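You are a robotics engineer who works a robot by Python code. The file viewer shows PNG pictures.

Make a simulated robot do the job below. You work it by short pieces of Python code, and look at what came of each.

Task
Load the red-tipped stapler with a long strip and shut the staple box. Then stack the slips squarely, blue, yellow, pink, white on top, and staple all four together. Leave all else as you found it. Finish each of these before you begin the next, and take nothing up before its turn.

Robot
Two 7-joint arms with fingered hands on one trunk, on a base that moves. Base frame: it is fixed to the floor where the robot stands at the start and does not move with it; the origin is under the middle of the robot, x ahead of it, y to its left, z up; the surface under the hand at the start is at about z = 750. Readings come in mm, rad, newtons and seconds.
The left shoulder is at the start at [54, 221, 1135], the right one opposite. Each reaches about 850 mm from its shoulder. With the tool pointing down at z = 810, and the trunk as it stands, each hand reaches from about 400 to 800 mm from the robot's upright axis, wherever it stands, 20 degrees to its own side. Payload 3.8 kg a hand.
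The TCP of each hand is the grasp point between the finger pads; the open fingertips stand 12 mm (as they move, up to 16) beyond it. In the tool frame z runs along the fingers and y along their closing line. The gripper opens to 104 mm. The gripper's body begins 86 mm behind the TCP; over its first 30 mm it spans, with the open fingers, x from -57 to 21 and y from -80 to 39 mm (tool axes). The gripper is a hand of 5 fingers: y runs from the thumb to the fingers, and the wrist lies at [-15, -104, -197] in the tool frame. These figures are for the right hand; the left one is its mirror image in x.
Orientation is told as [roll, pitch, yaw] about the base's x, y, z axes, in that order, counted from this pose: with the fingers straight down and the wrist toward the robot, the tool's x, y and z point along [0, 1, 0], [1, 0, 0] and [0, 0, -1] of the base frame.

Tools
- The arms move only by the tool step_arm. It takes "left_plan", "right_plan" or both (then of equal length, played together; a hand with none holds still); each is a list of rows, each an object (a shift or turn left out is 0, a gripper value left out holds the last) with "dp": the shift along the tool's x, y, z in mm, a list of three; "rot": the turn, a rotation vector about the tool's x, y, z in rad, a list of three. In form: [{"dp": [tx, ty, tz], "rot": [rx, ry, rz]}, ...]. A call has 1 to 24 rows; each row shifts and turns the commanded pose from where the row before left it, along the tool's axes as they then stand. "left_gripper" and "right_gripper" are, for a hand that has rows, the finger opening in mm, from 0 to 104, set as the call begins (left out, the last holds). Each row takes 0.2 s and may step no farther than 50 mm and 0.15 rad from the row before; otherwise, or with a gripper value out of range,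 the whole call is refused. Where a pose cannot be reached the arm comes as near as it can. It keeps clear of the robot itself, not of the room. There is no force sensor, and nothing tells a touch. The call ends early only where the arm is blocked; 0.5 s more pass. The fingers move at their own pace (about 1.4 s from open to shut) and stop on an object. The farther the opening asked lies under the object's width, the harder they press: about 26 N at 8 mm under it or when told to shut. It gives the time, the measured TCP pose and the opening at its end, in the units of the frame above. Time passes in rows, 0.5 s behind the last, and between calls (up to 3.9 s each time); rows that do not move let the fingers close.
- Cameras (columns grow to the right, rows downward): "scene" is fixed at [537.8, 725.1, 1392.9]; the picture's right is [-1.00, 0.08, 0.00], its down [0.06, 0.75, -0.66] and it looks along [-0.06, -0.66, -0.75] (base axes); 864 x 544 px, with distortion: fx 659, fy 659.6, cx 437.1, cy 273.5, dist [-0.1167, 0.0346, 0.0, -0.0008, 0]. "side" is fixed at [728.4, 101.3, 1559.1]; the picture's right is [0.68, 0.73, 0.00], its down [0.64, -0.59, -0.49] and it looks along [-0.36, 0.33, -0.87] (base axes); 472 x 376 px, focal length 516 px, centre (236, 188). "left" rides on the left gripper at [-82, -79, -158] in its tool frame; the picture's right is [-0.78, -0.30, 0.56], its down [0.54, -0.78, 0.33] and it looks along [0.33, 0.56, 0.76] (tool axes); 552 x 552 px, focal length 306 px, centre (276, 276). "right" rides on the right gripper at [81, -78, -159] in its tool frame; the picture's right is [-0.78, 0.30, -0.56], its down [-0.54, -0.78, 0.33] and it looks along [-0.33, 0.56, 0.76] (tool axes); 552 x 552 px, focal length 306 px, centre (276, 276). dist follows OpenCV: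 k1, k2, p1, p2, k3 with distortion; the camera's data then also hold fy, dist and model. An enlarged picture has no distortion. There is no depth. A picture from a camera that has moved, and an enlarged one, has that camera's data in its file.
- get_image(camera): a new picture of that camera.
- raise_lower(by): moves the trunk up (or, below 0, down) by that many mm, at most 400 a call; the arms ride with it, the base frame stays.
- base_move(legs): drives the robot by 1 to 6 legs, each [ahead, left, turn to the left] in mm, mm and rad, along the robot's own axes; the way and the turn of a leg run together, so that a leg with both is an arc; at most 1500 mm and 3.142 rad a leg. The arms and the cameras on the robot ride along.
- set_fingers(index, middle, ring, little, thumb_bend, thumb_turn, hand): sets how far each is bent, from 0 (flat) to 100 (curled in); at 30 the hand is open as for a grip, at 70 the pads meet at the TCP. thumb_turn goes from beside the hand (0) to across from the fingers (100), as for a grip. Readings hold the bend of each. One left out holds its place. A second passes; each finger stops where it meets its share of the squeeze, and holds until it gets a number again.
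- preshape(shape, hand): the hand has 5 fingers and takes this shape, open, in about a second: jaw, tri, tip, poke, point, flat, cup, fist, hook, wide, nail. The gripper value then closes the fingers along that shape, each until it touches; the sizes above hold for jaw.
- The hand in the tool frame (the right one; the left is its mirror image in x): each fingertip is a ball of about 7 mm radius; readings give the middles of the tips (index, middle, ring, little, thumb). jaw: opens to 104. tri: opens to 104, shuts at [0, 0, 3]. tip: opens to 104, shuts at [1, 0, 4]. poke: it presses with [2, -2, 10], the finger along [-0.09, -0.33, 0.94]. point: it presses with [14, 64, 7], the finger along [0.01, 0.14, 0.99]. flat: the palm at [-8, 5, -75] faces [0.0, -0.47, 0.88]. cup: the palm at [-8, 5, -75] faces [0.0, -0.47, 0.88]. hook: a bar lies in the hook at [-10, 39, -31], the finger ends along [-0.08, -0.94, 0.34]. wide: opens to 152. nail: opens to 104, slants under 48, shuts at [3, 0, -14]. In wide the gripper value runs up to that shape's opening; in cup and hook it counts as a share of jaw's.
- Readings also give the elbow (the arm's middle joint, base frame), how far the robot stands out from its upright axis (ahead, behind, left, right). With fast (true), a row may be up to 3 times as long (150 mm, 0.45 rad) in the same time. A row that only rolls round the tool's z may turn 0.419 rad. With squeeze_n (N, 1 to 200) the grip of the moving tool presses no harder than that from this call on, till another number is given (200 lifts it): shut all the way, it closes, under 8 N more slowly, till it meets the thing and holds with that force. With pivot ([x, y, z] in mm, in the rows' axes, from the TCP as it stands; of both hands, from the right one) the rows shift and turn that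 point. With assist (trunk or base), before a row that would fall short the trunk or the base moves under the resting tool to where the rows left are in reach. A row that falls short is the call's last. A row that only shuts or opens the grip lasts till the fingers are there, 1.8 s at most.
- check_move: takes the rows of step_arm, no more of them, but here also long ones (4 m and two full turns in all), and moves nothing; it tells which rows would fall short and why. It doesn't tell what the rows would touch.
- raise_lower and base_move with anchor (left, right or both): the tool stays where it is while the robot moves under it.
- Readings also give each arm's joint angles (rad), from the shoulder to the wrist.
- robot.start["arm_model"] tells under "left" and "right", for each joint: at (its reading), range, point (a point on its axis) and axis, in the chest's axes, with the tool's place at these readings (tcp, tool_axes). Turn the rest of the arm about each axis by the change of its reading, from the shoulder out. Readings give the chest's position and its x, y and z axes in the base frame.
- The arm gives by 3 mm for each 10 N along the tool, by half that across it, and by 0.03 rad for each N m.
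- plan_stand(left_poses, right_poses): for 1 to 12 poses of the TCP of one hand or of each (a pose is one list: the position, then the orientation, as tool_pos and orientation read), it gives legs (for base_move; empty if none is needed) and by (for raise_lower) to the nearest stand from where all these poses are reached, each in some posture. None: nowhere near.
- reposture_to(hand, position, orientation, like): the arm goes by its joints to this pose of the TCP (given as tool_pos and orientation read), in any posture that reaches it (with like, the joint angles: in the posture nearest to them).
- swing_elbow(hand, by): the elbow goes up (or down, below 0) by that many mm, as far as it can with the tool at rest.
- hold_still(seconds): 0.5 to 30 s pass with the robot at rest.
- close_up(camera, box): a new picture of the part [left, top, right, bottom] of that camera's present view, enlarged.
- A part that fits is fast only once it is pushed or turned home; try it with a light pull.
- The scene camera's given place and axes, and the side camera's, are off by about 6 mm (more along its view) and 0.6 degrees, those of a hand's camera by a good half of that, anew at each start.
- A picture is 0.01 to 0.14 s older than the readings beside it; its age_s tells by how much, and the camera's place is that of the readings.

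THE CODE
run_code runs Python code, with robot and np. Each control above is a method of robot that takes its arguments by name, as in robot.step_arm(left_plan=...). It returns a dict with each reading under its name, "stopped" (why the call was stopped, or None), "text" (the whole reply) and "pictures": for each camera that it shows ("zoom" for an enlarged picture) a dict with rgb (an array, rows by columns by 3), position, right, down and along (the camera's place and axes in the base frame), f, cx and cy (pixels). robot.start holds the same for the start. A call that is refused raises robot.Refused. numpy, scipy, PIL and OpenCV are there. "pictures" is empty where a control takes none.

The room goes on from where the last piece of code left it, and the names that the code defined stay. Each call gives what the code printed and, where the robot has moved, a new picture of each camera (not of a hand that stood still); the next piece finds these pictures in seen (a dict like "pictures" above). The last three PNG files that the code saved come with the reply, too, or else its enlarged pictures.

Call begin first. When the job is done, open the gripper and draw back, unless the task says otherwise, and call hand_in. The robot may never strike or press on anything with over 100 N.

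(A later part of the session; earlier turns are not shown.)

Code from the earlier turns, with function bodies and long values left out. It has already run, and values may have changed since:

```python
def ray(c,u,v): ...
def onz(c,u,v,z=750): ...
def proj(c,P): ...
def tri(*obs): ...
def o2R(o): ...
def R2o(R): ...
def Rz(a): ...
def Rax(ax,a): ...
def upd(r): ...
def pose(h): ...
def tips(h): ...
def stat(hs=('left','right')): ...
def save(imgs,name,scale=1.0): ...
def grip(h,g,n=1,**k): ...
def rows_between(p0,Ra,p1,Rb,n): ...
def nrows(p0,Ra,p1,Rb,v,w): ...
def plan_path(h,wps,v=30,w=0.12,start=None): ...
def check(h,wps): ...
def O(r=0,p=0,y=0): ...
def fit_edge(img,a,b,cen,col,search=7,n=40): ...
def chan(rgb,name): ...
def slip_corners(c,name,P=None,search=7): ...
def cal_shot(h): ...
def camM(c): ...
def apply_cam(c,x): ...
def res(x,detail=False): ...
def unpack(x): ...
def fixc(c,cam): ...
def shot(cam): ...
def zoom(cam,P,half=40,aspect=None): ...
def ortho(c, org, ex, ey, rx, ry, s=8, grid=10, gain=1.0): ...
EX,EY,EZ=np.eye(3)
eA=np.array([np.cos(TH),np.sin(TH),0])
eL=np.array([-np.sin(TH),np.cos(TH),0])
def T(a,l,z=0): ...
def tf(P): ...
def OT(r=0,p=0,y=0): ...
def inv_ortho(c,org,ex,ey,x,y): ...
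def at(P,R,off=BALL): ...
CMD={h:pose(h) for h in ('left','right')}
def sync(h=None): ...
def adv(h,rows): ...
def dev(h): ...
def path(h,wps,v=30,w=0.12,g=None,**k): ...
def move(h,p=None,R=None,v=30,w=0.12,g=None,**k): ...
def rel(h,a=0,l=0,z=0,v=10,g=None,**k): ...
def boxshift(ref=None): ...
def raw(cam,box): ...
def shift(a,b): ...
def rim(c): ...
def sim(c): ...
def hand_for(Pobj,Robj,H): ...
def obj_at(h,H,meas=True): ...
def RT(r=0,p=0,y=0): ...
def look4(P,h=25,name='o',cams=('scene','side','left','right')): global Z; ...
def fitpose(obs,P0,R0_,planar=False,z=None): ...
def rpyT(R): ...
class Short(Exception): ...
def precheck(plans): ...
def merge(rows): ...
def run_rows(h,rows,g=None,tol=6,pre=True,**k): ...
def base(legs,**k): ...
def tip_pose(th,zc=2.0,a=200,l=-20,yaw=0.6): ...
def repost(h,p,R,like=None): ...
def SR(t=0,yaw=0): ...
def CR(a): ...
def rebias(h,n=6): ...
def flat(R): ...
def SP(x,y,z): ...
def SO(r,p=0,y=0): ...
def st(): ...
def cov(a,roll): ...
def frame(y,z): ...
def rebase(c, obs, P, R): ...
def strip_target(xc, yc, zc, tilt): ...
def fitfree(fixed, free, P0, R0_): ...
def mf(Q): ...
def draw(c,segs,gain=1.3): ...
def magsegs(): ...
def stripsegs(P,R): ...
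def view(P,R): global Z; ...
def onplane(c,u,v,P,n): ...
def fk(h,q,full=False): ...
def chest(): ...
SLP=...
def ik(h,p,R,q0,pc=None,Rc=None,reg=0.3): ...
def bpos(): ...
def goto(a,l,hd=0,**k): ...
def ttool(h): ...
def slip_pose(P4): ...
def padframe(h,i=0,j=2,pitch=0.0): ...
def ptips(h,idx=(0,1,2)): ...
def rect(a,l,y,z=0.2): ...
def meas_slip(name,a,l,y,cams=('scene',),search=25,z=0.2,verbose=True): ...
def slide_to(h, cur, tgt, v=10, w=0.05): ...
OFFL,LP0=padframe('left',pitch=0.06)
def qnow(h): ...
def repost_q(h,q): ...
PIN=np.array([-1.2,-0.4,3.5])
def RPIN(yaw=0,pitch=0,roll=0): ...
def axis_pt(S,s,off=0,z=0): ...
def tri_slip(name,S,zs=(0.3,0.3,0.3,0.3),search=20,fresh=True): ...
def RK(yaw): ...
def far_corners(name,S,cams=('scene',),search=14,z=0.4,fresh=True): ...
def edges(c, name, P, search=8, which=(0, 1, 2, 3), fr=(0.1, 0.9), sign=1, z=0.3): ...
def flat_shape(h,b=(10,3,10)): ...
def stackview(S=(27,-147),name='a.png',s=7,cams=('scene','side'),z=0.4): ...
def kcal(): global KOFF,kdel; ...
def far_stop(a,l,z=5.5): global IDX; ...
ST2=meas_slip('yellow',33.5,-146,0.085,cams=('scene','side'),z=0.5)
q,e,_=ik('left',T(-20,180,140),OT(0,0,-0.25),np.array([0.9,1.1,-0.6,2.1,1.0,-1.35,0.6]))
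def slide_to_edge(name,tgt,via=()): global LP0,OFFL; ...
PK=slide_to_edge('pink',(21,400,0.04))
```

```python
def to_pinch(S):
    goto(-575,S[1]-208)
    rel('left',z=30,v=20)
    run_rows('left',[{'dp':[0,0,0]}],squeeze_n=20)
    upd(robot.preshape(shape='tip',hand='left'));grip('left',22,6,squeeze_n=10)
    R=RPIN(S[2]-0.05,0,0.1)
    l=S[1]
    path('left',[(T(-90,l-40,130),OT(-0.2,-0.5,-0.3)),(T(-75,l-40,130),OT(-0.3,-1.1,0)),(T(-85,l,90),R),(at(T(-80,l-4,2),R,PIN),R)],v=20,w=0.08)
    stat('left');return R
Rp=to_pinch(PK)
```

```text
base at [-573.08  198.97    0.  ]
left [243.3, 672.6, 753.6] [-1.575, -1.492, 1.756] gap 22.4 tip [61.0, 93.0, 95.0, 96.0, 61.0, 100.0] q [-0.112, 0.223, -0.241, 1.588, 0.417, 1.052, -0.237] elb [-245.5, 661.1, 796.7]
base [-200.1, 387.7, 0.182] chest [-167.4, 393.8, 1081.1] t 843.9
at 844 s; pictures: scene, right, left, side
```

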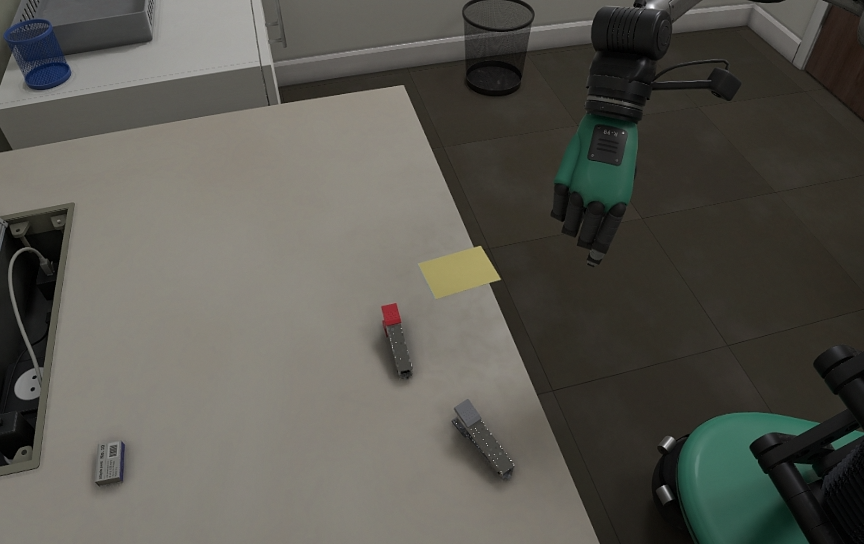

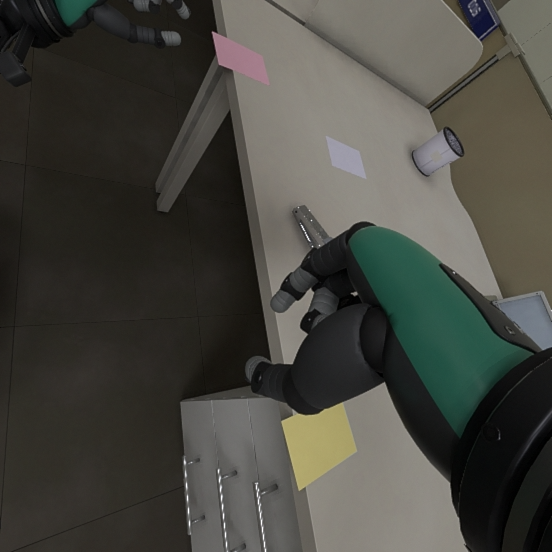

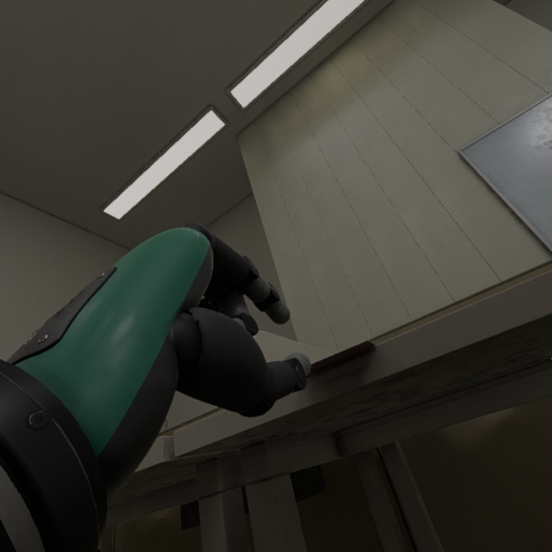

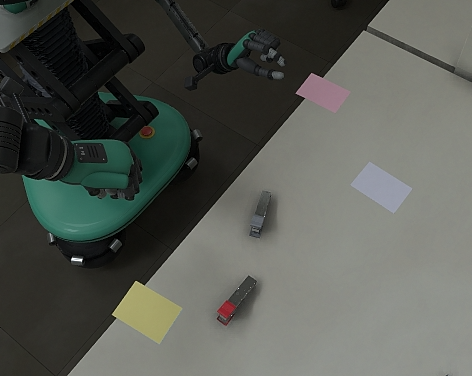

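```python
def pinch_slip(S,R,depth=10.5,sq=3):
    P=axis_pt(S,-45.65+depth)
    move('left',at(axis_pt(S,-45.65-22,z=1),R,PIN),R,v=10);rebias('left',6)
    move('left',at(P+[0,0,2.2],R,PIN),R,v=4);ptips('left',(0,4))
    grip('left',0,6,squeeze_n=sq);ptips('left',(0,4))
    rel('left',z=45,v=4);ptips('left',(0,4))
    look4(T(S[0],S[1],30),62,'o',cams=('side','left'))
pinch_slip(PK,Rp)
```

```text
rebias left [ 0.05 -0.03  1.46]
left tips [[-15.9, 402.1, 21.2], [-16.0, 399.2, -15.7]] bend [61.0, 93.0, 95.0, 96.0, 61.0, 100.0] dev [-0.3  0.3  0.7]
left tips [[-15.1, 401.4, 8.5], [-15.5, 400.5, -4.8]] bend [69.0, 97.0, 98.0, 99.0, 70.0, 100.0] dev [-0.4  0.4  0.6]
left tips [[-14.7, 401.8, 52.6], [-15.1, 400.9, 39.3]] bend [69.0, 97.0, 98.0, 100.0, 70.0, 100.0] dev [ 0.   0.9 -0.3]
at 856 s; pictures: scene, left, side, o1.png
```

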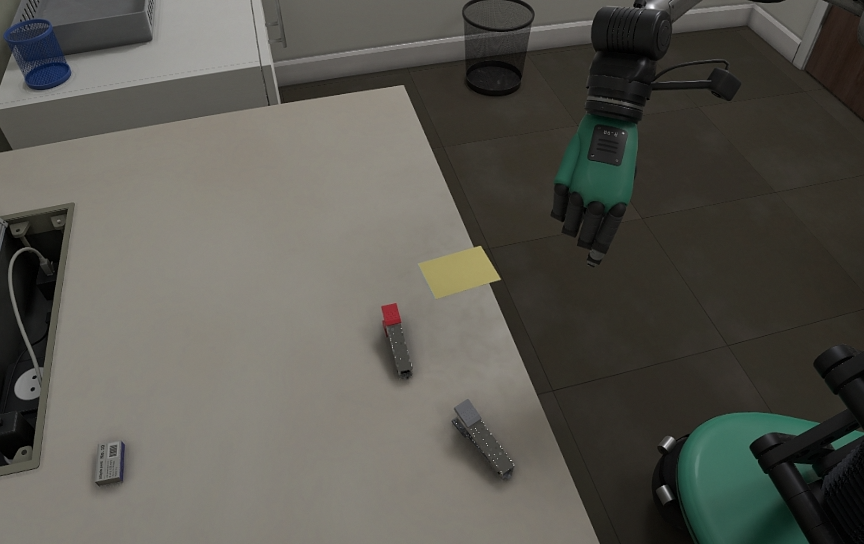

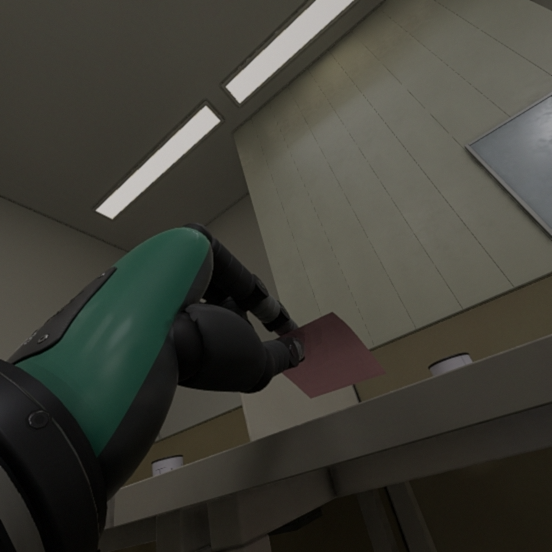

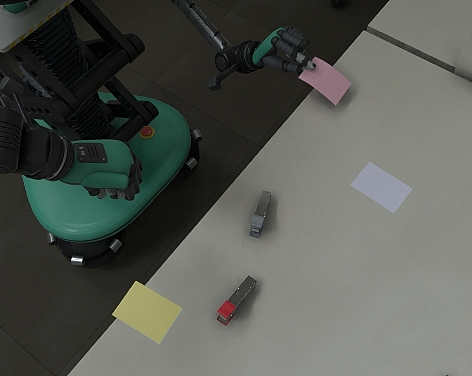

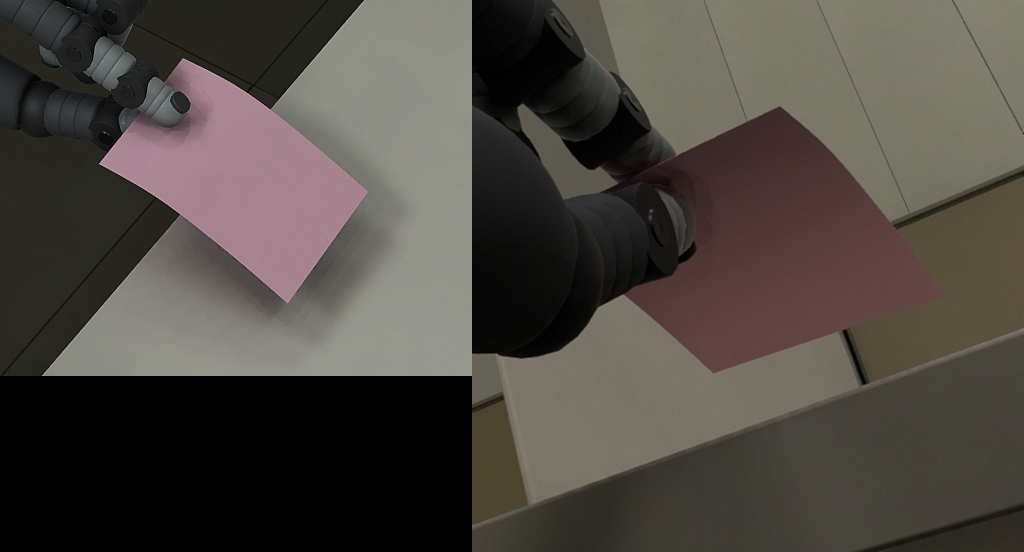

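```python
rel('left',z=50,v=8)
flat_shape('right',(16,0,0))
goto(-560,-335)
Rp=RPIN(-0.004+(ST2[2]-PK[2]),-0.1*0,0.1)
move('left',at(axis_pt(ST2,-32.0,z=48),Rp,PIN),Rp,v=8,w=0.04)
rebias('left',4);ptips('left',(0,4))
look4(T(35,-146,20),62,'o',cams=('scene','side'))
```

```text
[[7.4, 75.9, -6.5], [-11.1, 105.7, -19.3], [-33.6, 98.0, -23.5], [-55.6, 76.6, -37.3], [99.5, -44.5, -55.4]] [16.0, 0.0, 0.0, 0.0, 34.0, 21.0]
base at [-563.41 -336.09    0.  ]
rebias left [0.39 0.58 0.71]
left tips [[1.9, -146.3, 53.9], [1.6, -147.3, 40.6]] bend [69.0, 97.0, 98.0, 100.0, 70.0, 100.0] dev [-0.1  0.7 -0.5]
at 872 s; pictures: scene, right, left, side, o1.png
```

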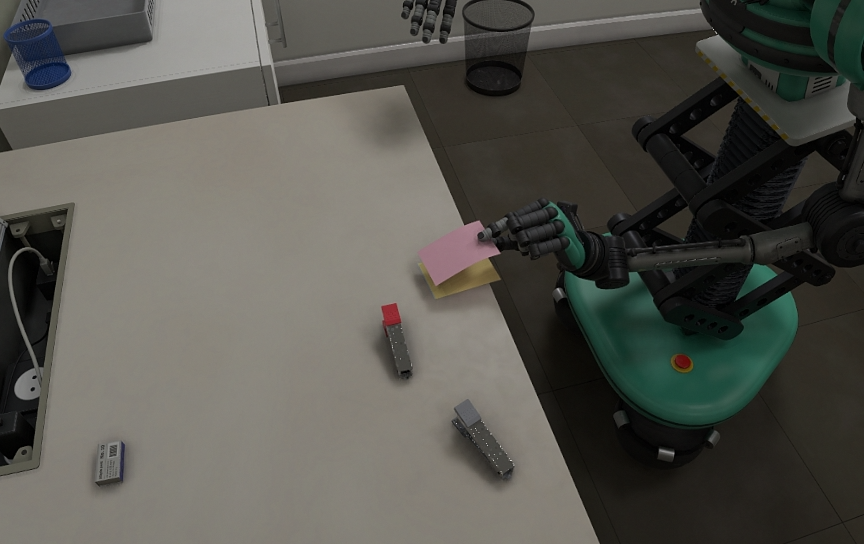

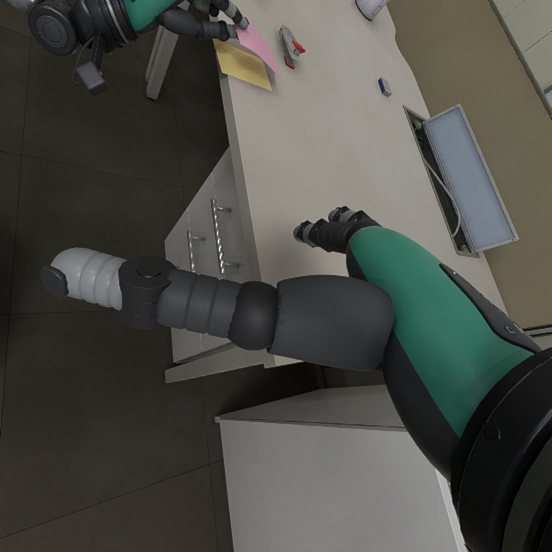

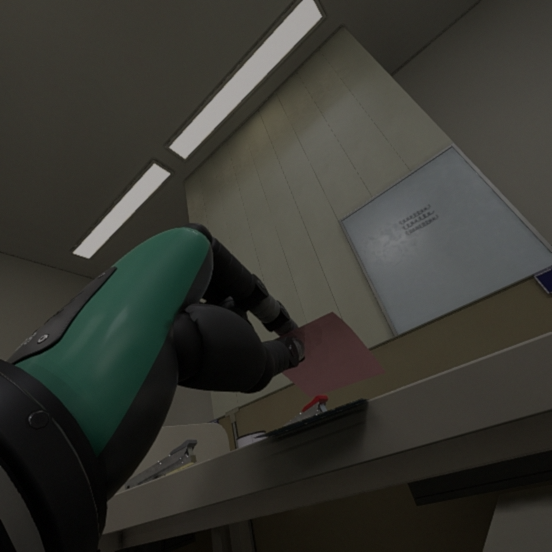

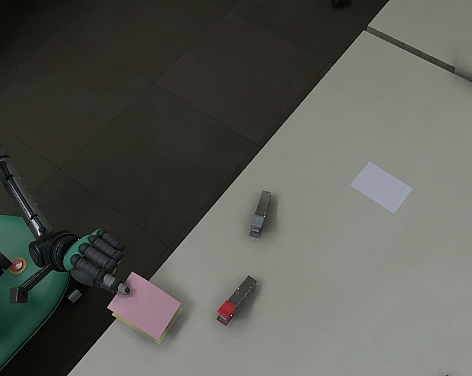

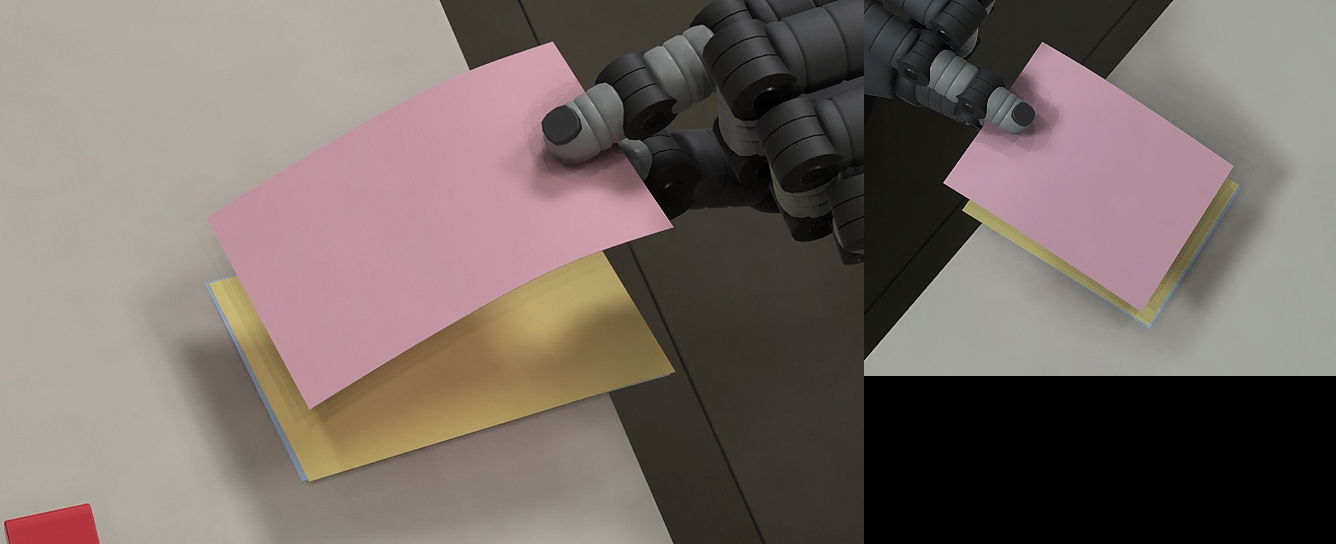

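```python
def instack(P,S):
    q=tf(P)[:2]-np.array(S[:2]);c,s=np.cos(S[2]),np.sin(S[2]);return np.array([c*q[0]+s*q[1],-s*q[0]+c*q[1],tf(P)[2]])
def corners4(sc,sd,S):
    out=[]
    for i,(a,b) in enumerate(zip(sc,sd)):
        P,e=tri((Z['scene'],*a),(Z['side'],b[0]-864,b[1]));out.append(instack(P,S));print(['farL','nearL','nearR','farR'][i],out[-1].round(1),e.round(2))
    out=np.array(out);f=(out[0]+out[3])/2;n=(out[1]+out[2])/2
    print('far mid',f.round(2),'near mid',n.round(2),'yaw axis %.4f'%np.arctan2(f[1]-n[1],f[0]-n[0]),'yaw far edge %.4f'%np.arctan2(out[3][0]-out[0][0],out[0][1]-out[3][1]),'yaw near edge %.4f'%np.arctan2(out[2][0]-out[1][0],out[1][1]-out[2][1]))
    return out
C=corners4([(310,409),(673,227),(553,41),(208,218)],[(1233,166),(1043,42),(944,183),(1144,311)],ST2)
```

```text
farL [45.4 32.4 25.8] [0.06 0.06]
nearL [-41.2  31.6  49.8] [0.02 0.02]
nearR [-41.  -33.4  48.6] [0.1 0.1]
farR [ 46.1 -31.7  23.9] [0.43 0.43]
far mid [45.74  0.38 24.83] near mid [-41.08  -0.92  49.21] yaw axis 0.0150 yaw far edge 0.0105 yaw near edge 0.0028
at 872 s; pictures: none, as the robot has not moved
```

```python
yp=-0.004+(ST2[2]-PK[2])-0.011
Rp=RPIN(yp,0.0,0.08)
move('left',at(axis_pt(ST2,-32.2,0.3,z=30),Rp,PIN),Rp,v=3,w=0.03)
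Rp=RPIN(yp,0.13,0.08)
move('left',at(axis_pt(ST2,-32.2,0.3,z=23.0),Rp,PIN),Rp,v=1.5,w=0.03);ptips('left',(0,4))
look4(T(35,-146,10),58,'o',cams=('scene','side'))
cl=zoom('left',T(-5,-146,8),50,1.0);save([np.clip(cl['rgb']*1.7,0,255)],'a.png')
```

```text
left tips [[2.5, -147.8, 28.4], [0.4, -149.2, 15.4]] bend [69.0, 97.0, 98.0, 100.0, 70.0, 100.0] dev [ 0.5 -0.7 -0. ]
at 876 s; pictures: scene, left, side, o1.png, a.png
```

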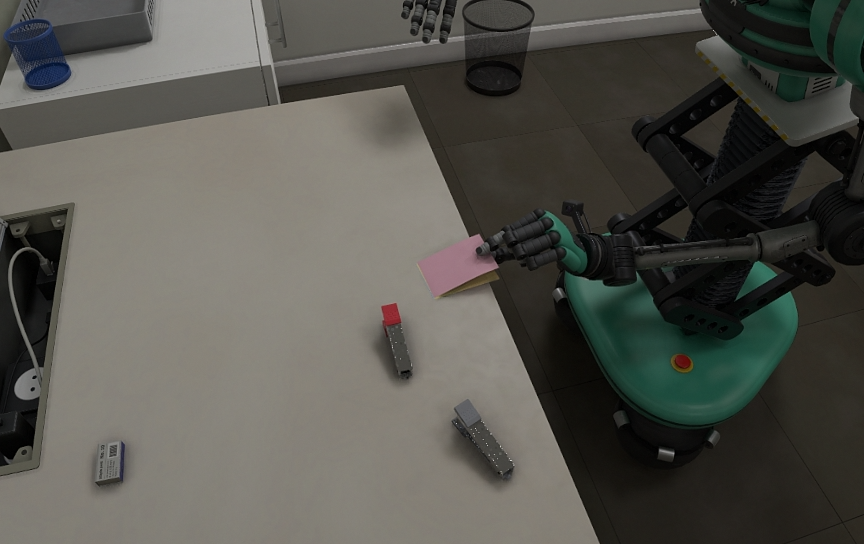

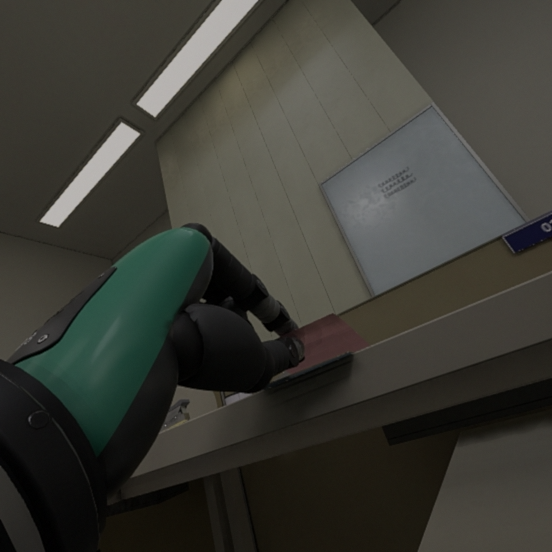

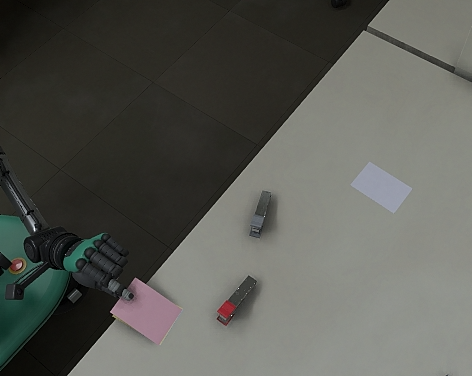

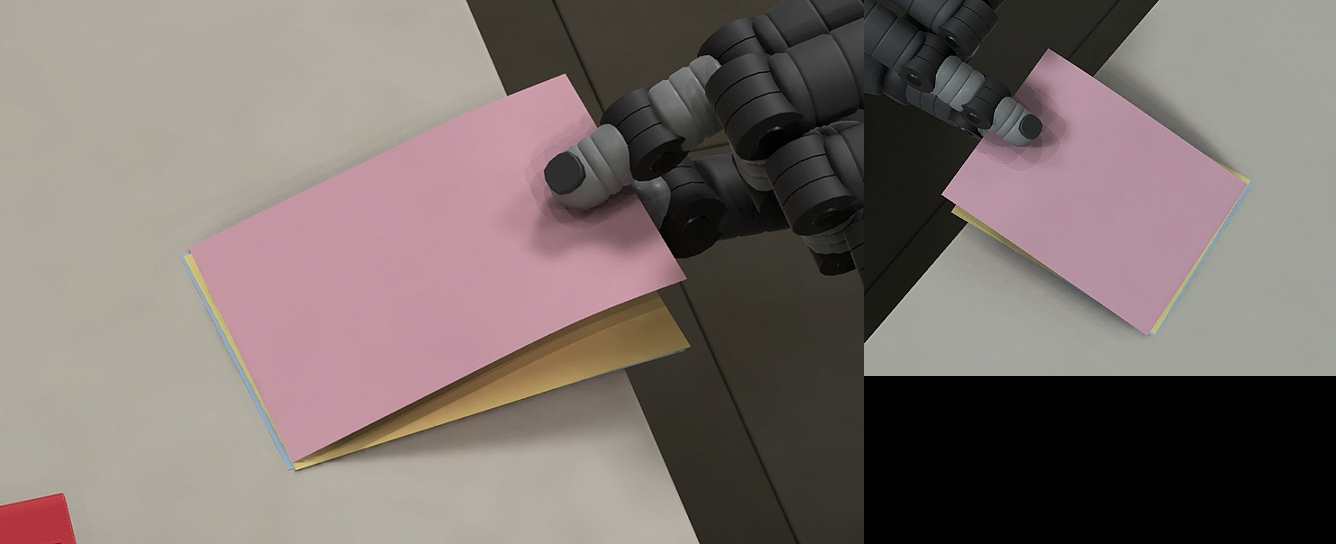

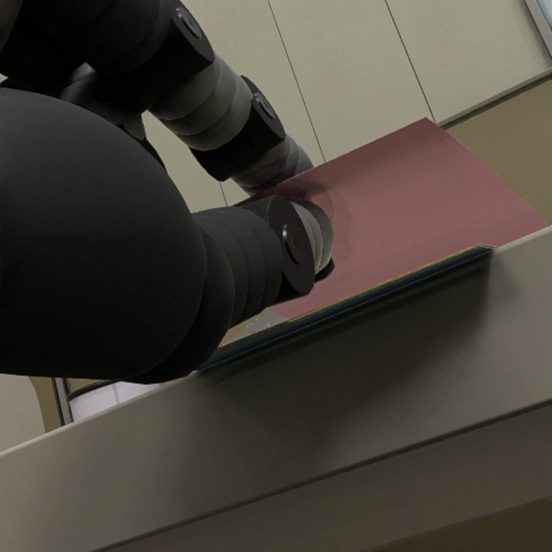

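```python
C=corners4([(292,462),(686,279),(566,74),(188,250)],[(1247,183),(1049,49),(942,194),(1149,335)],ST2)
for nm,p in [('y farL',(297,470)),('b farL',(290,470)),('b farR',(184,256)),('y nearL',(690,347))]: print(nm,instack(onz(Z['scene'],*p,750.4),ST2).round(1))
```

```text
farL [46.7 30.5  1.4] [0.39 0.39]
nearL [-41.   31.5  23.7] [0.06 0.06]
nearR [-42.3 -33.2  23.3] [0.08 0.08]
farR [ 46.1 -34.2   0.5] [0.1 0.1]
far mid [46.4  -1.86  0.95] near mid [-41.65  -0.84  23.47] yaw axis -0.0116 yaw far edge -0.0095 yaw near edge -0.0211
y farL [46.6 32.1  0.4]
b farL [48.  31.6  0.4]
b farR [ 47.6 -32.9   0.4]
y nearL [-43.9  31.2   0.4]
at 876 s; pictures: none, as the robot has not moved
```

```python
yp+=0.015;Rp=RPIN(yp,0.13,0.08)
move('left',at(axis_pt(ST2,-31.7,0.5,z=23.0),Rp,PIN),Rp,v=1,w=0.03);ptips('left',(0,4))
Rn=OT(0,0,1.25);IDR=ttool('right')[0]
Pn=axis_pt(ST2,35,-0.5)
print(check('right',[(at(Pn+[0,0,80],Rn,IDR),Rn),(at(Pn+[0,0,6],Rn,IDR),Rn)])[:400])
path('right',[(at(Pn+[0,0,90],Rn,IDR),Rn),(at(Pn+[0,0,28],Rn,IDR),Rn)],v=25,w=0.08)
rebias('right',4);IDR=ttool('right')[0];ptips('right',(0,1,4))
look4(T(35,-146,10),58,'o',cams=('scene','side'))
```

```text
left tips [[3.1, -146.8, 29.0], [1.0, -148.2, 16.0]] bend [69.0, 97.0, 98.0, 100.0, 70.0, 100.0] dev [ 0.6 -0.   0.6]
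every row is in reach
right fingertips at the last pose, as now bent (base frame): [[492.0, 169.0, 756.0], [514.0, 193.0, 767.0], [535.0, 182.0, 772.0], [554.0, 157.0, 785.0], [384.0, 60.0, 804.0]]
rebias right [0.33 1.79 0.58]
right tips [[67.6, -140.6, 29.0], [93.8, -121.8, 40.7], [-58.4, -229.7, 76.5]] bend [14.0, 0.0, 0.0, 0.0, 34.0, 21.0] dev [-0.3 -0.   0. ]
at 883 s; pictures: scene, right, side, o1.png
```

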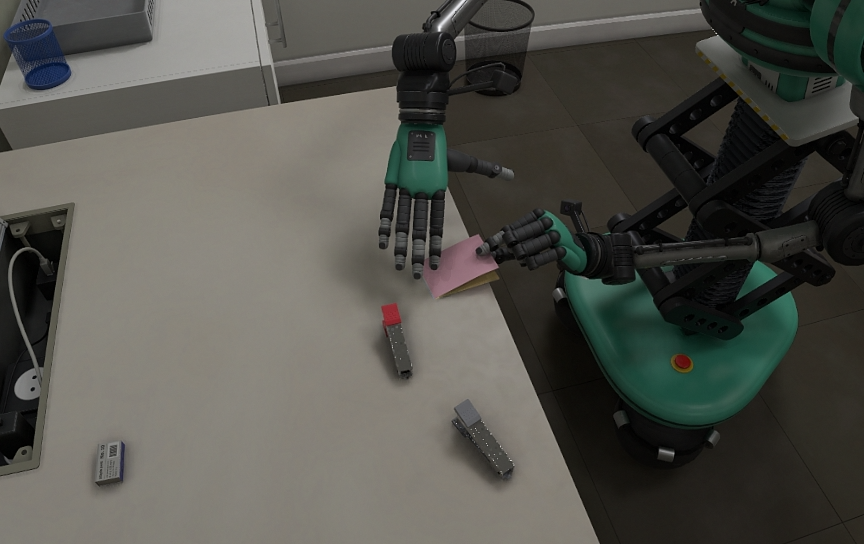

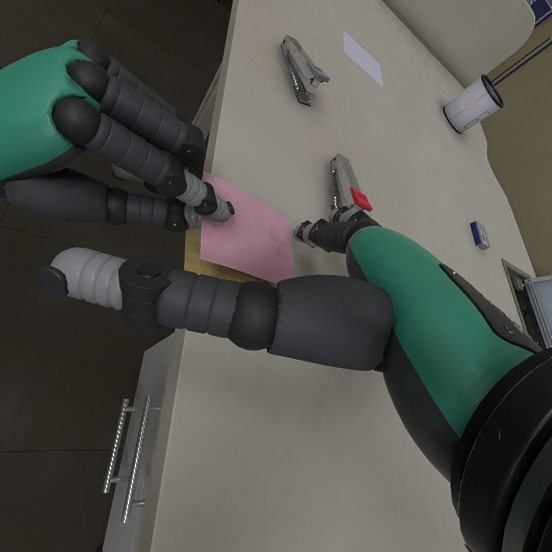

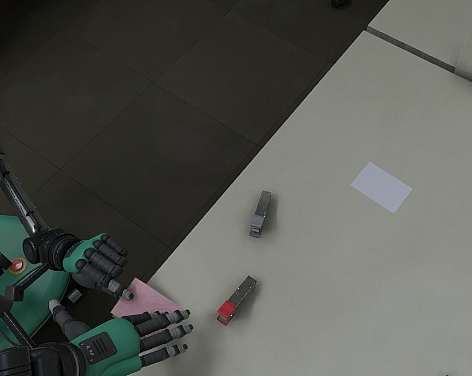

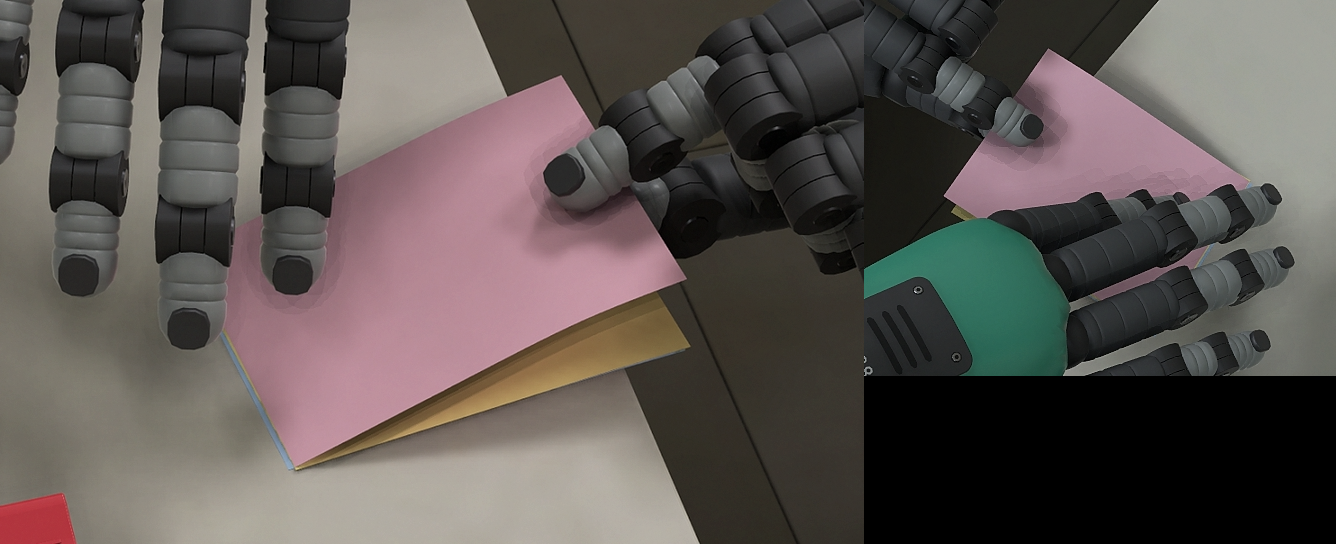

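```python
for z in (13,9.5,7.0):
    move('right',at(Pn+[0,0,z],Rn,IDR),Rn,v=2);ptips('right',(0,))
look4(T(35,-146,5),58,'p',cams=('scene','right'))
grip('left',12,5,squeeze_n=3);ptips('left',(0,4))
u=np.cos(ST2[2])*eA+np.sin(ST2[2])*eL
move('left',CMD['left'][0]-16*u+2*EZ,None,v=3)
move('left',CMD['left'][0]-45*u,None,v=8)
look4(T(35,-146,5),58,'o',cams=('scene','right'))
```

```text
right tips [[68.3, -142.7, 13.5]] bend [14.0, 0.0, 0.0, 0.0, 34.0, 21.0] dev [ 1.2 -0.5  0.7]
right tips [[68.1, -142.9, 8.4]] bend [14.0, 0.0, 0.0, 0.0, 34.0, 21.0] dev [ 0.9 -0.6 -0.9]
right tips [[67.3, -141.2, 7.0]] bend [14.0, 0.0, 0.0, 0.0, 34.0, 21.0] dev [0.1 1.  0.2]
left tips [[2.9, -147.1, 36.6], [-1.2, -149.0, 10.9]] bend [65.0, 93.0, 95.0, 96.0, 65.0, 100.0] dev [0.8 0.1 0.9]
at 891 s; pictures: scene, right, left, side, p1.png, o1.png
```

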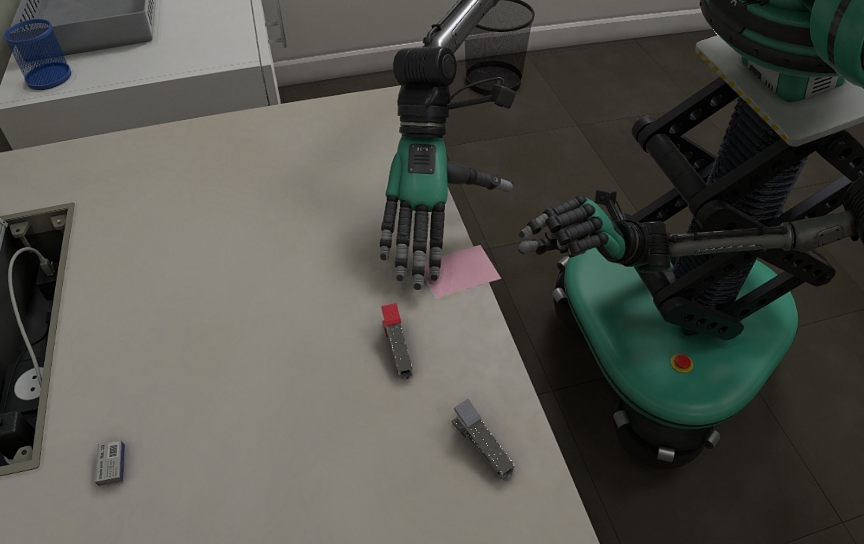

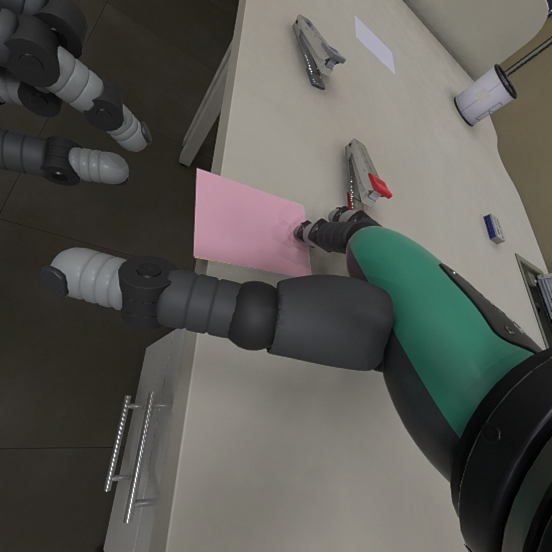

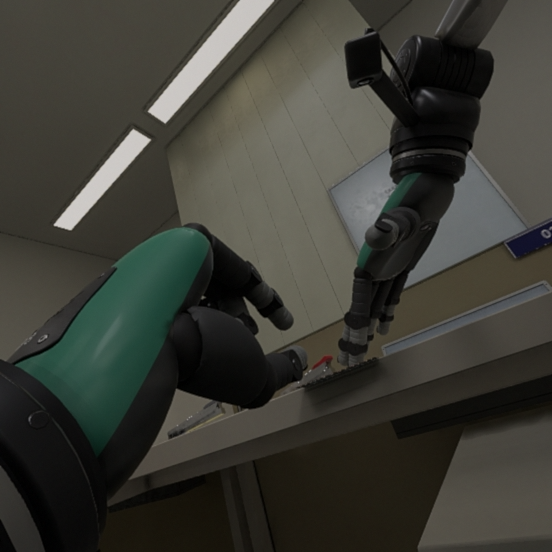

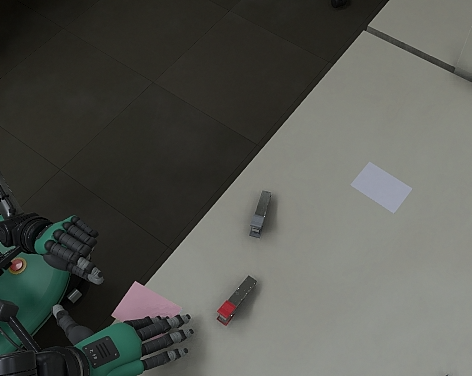

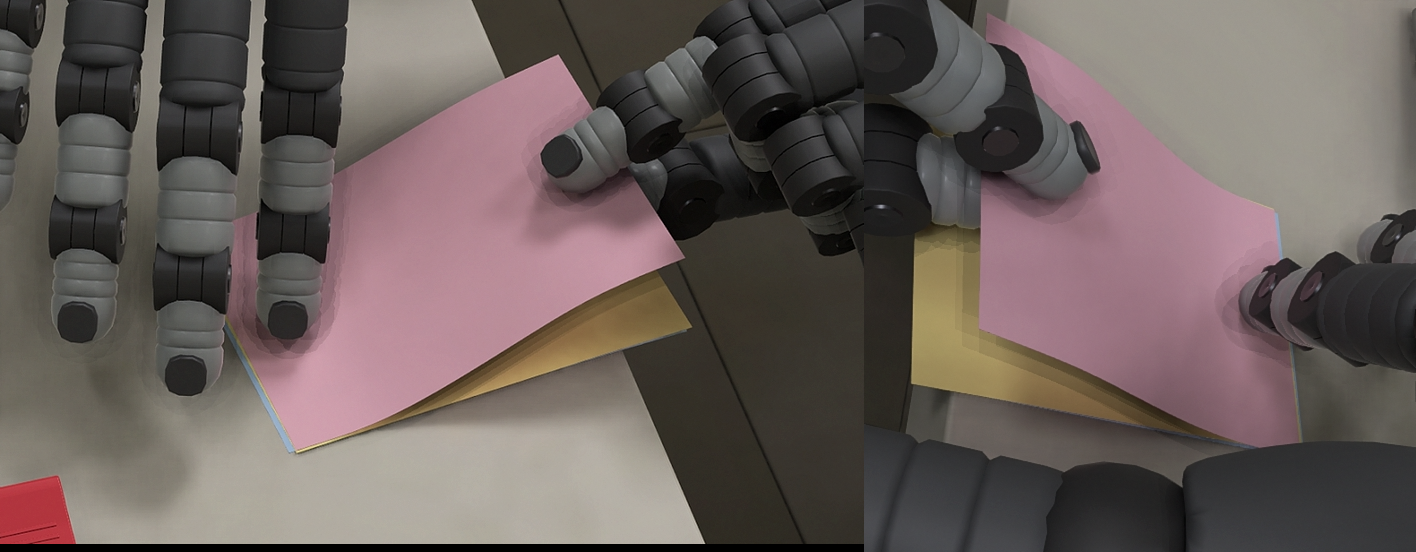

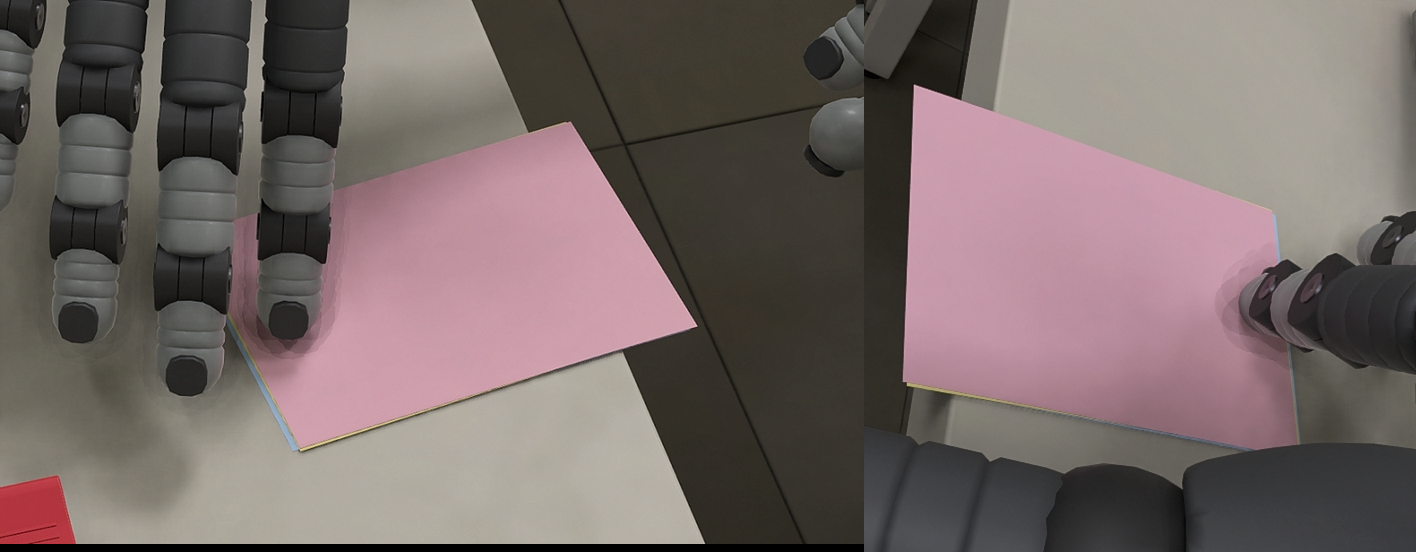

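```python
rel('right',z=8,v=2);rel('right',z=80,v=15);rel('right',l=-150,a=-40,z=30,v=30)
stackview(S=(33,-146))
ST3=meas_slip('pink',33,-146,0.11,cams=('scene','side'),z=0.8,search=12)
def to_down():
    l=bpos()[1]+208
    path('left',[(T(-85,l,90),CMD['left'][1]),(T(-75,l-40,130),OT(-0.3,-1.1,0)),(T(-60,l-40,135),OT(-0.2,-0.5,-0.3)),(T(-30,l+30,135),OT(0,0,-0.25))],v=20,w=0.08)
    stat('left')
goto(-575,0)
to_down()
```

```text
pink scene [  32.65 -146.48] yaw 0.1230 n 4 res 0.49
pink side [  32.24 -146.59] yaw 0.1221 n 4 res 0.19
base at [-570.67   -0.96   -0.  ]
left [328.4, 522.2, 885.3] [-0.006, 0.001, -0.071] gap 12.2 tip [65.0, 93.0, 95.0, 96.0, 65.0, 100.0] q [0.712, 0.571, -0.122, 2.051, 0.695, -1.714, 0.176] elb [-20.2, 604.7, 867.9]
base [-161.6, 191.2, 0.18] chest [-127.7, 200.0, 1081.4] t 904.4
at 904 s; pictures: scene, right, left, side, a.png
```

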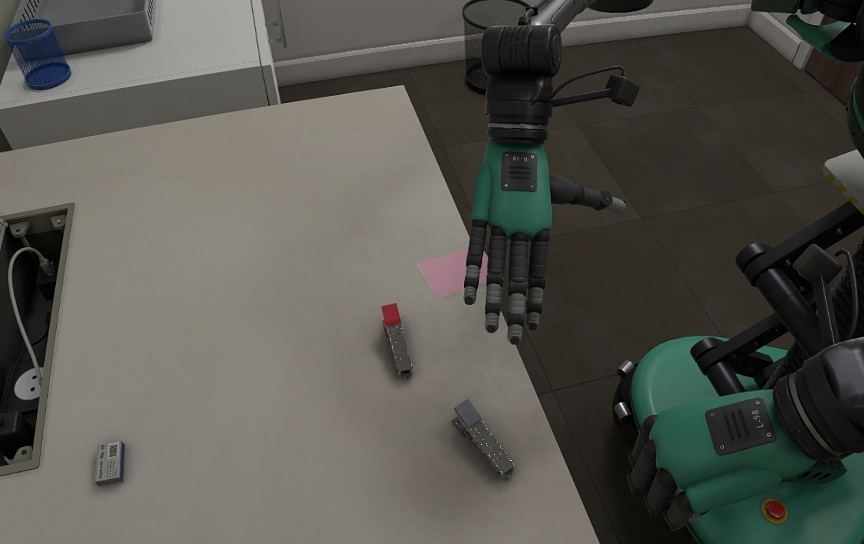

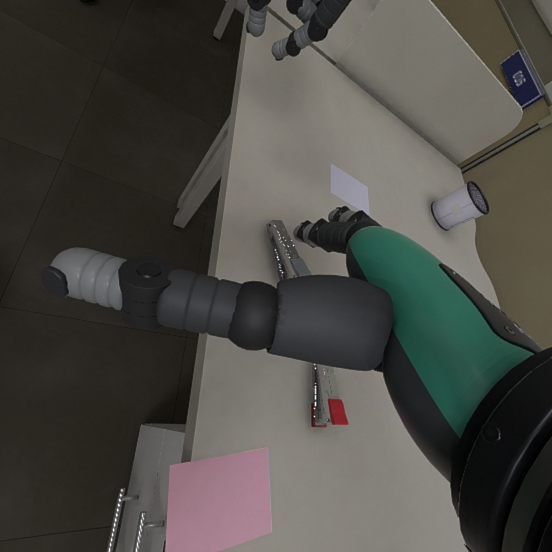

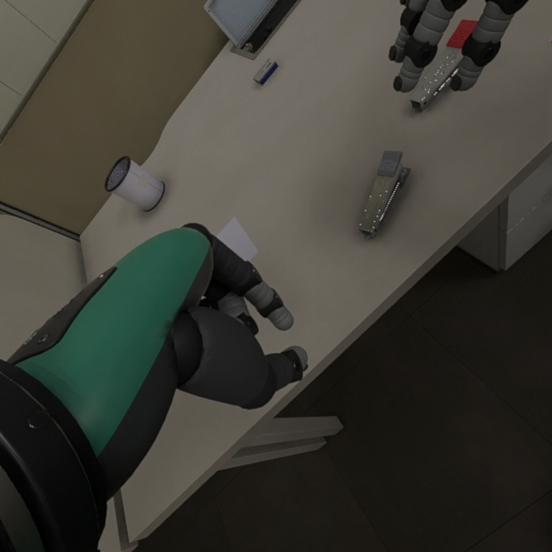

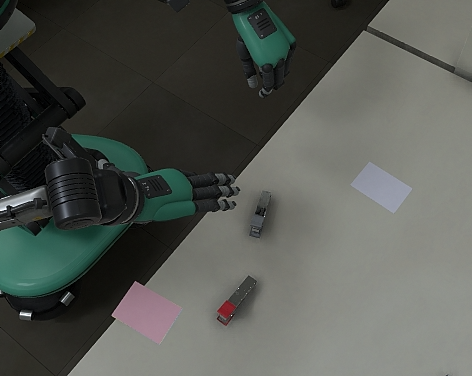

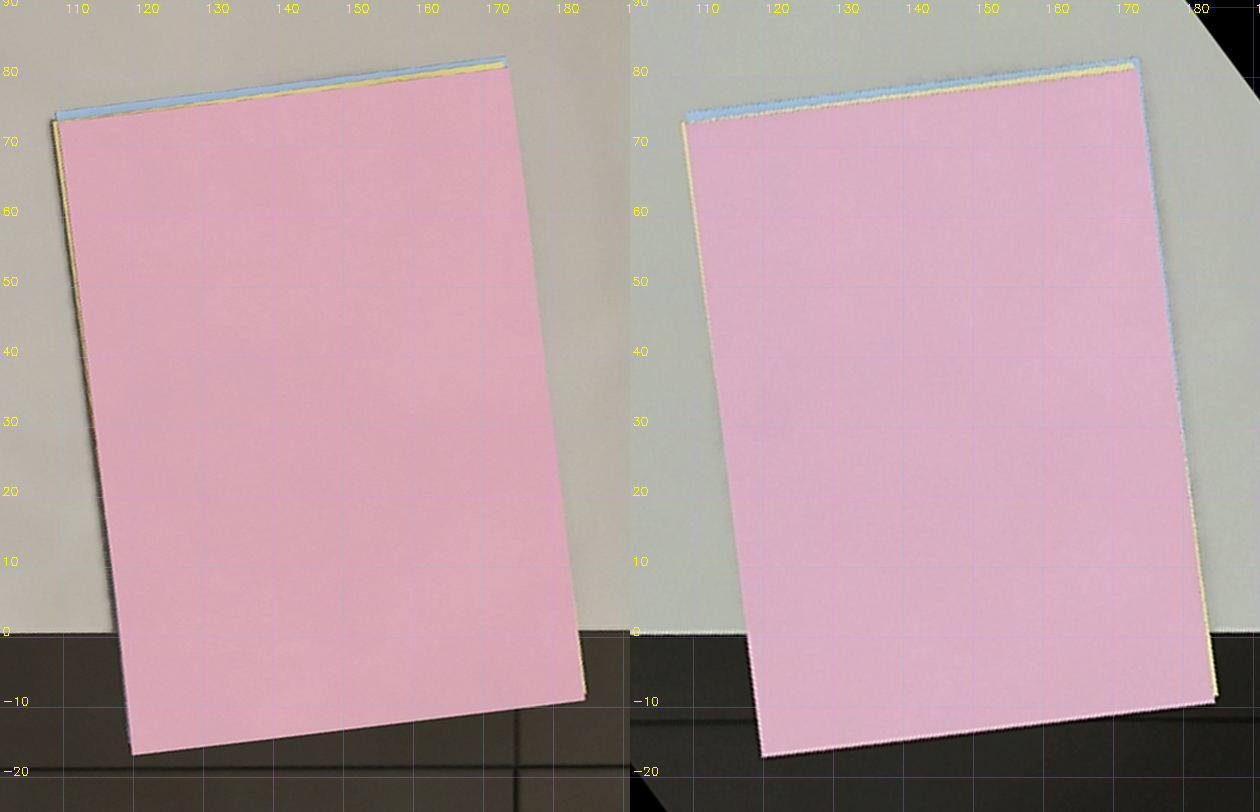

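```python
rel('right',l=-110,v=30)
goto(-510,65)
flat_shape('left',(10,3,10))
WH=slide_to_edge('white',(21,275,0.04))
```

```text
base at [-512.66   66.88   -0.  ]
[[-9.7, 86.7, -14.4], [11.1, 101.5, -15.8], [31.7, 87.0, -14.0], [54.2, 75.1, -35.7], [-100.1, -44.7, -54.8]] [8.0, 3.0, 10.0, 1.0, 36.0, 22.0]
white side [219.4  276.75] yaw -0.0486 n 4 res 0.10
rebias left [ 0.56 -0.12  0.32]
left tips [[225.8, 257.5, 7.4], [246.8, 272.1, 7.8], [240.2, 296.4, 7.1]] bend [7.0, 3.0, 10.0, 1.0, 29.0, 20.0] dev [-0.1  0.2  1.3]
left tips [[54.7, 256.1, 7.0], [74.3, 272.5, 7.3], [65.5, 296.2, 6.6]] bend [7.0, 3.0, 10.0, 1.0, 34.0, 20.0] dev [ 0.4 -0.3  1.3]
Traceback (most recent call last):
  File "code169", line 4, in <module>
    WH=slide_to_edge('white',(21,275,0.04))
  File "code159", line 19, in slide_to_edge
    if m is None: raise Short('slip not seen')
                  ^^^^^^^^^^^^^^^^^^^^^^^^^^^^
Short: slip not seen
at 924 s; pictures: scene, right, left, side, 1932_zoom.png, 1948_zoom.png
```

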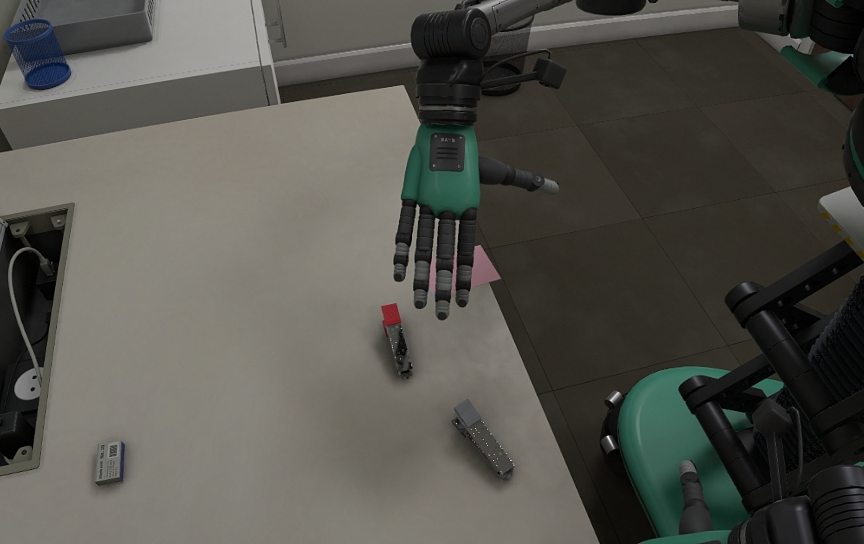

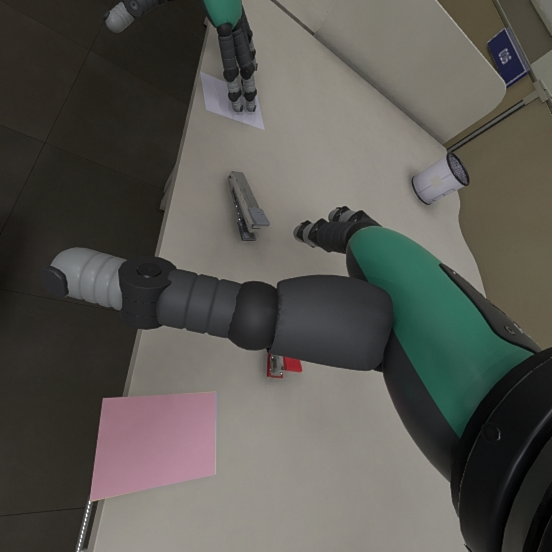

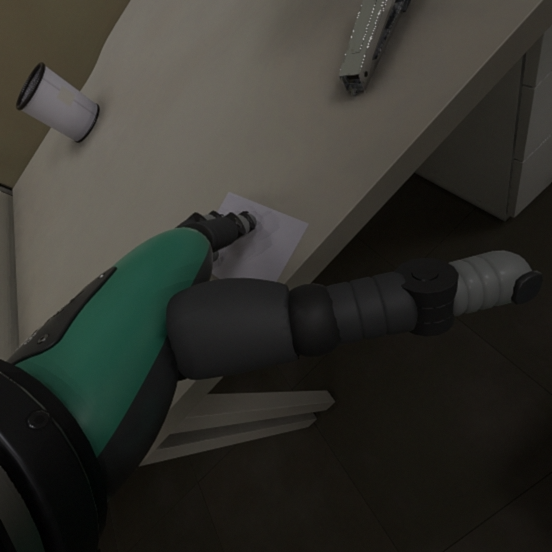

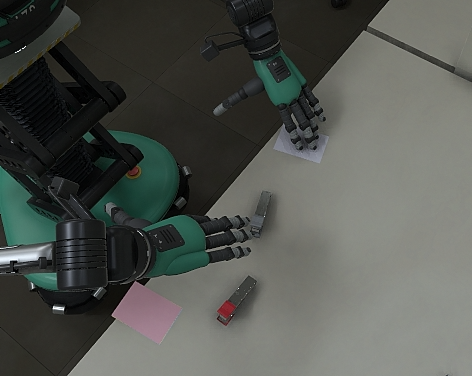

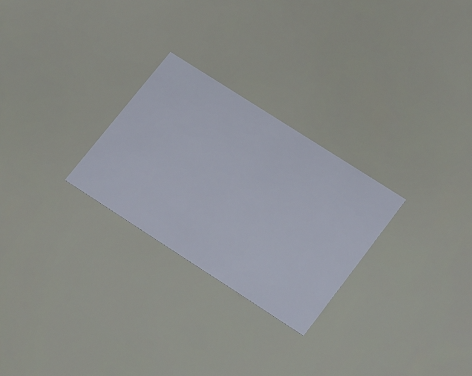

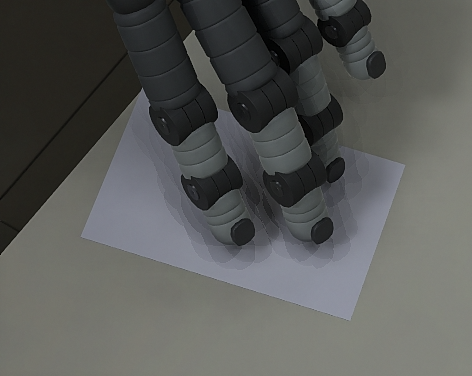

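```python
c=Z['side'];nR,fR,fL=[tf(onz(c,u,v,750.2))[:2] for u,v in [(81,236),(350,320),(405,165)]]
cen=(nR+fL)/2;yw=np.arctan2(*(fR-nR)[::-1]);print(cen,yw)
cur=meas_slip('white',cen[0],cen[1],yw,cams=('side',),search=10)
rel('left',z=-1.0,v=1)
slide_to('left',cur,(40,275,0.03),v=4,w=0.03);ptips('left')
cur=meas_slip('white',40,275,0.03,cams=('side',))
save([Z['side']['rgb']],'a.png')
```

```text
[ 50.92 272.06] 0.27400717533305824
white side [ 51.05 271.94] yaw 0.2765 n 2 res 0.08
left tips [[40.5, 258.7, 7.4], [61.5, 270.1, 7.9], [58.6, 295.2, 7.2]] bend [7.0, 3.0, 10.0, 1.0, 34.0, 20.0] dev [-1.  -0.5  2.4]
white side [ 40.49 274.72] yaw 0.0306 n 2 res 0.04
at 927 s; pictures: scene, left, side, a.png
```

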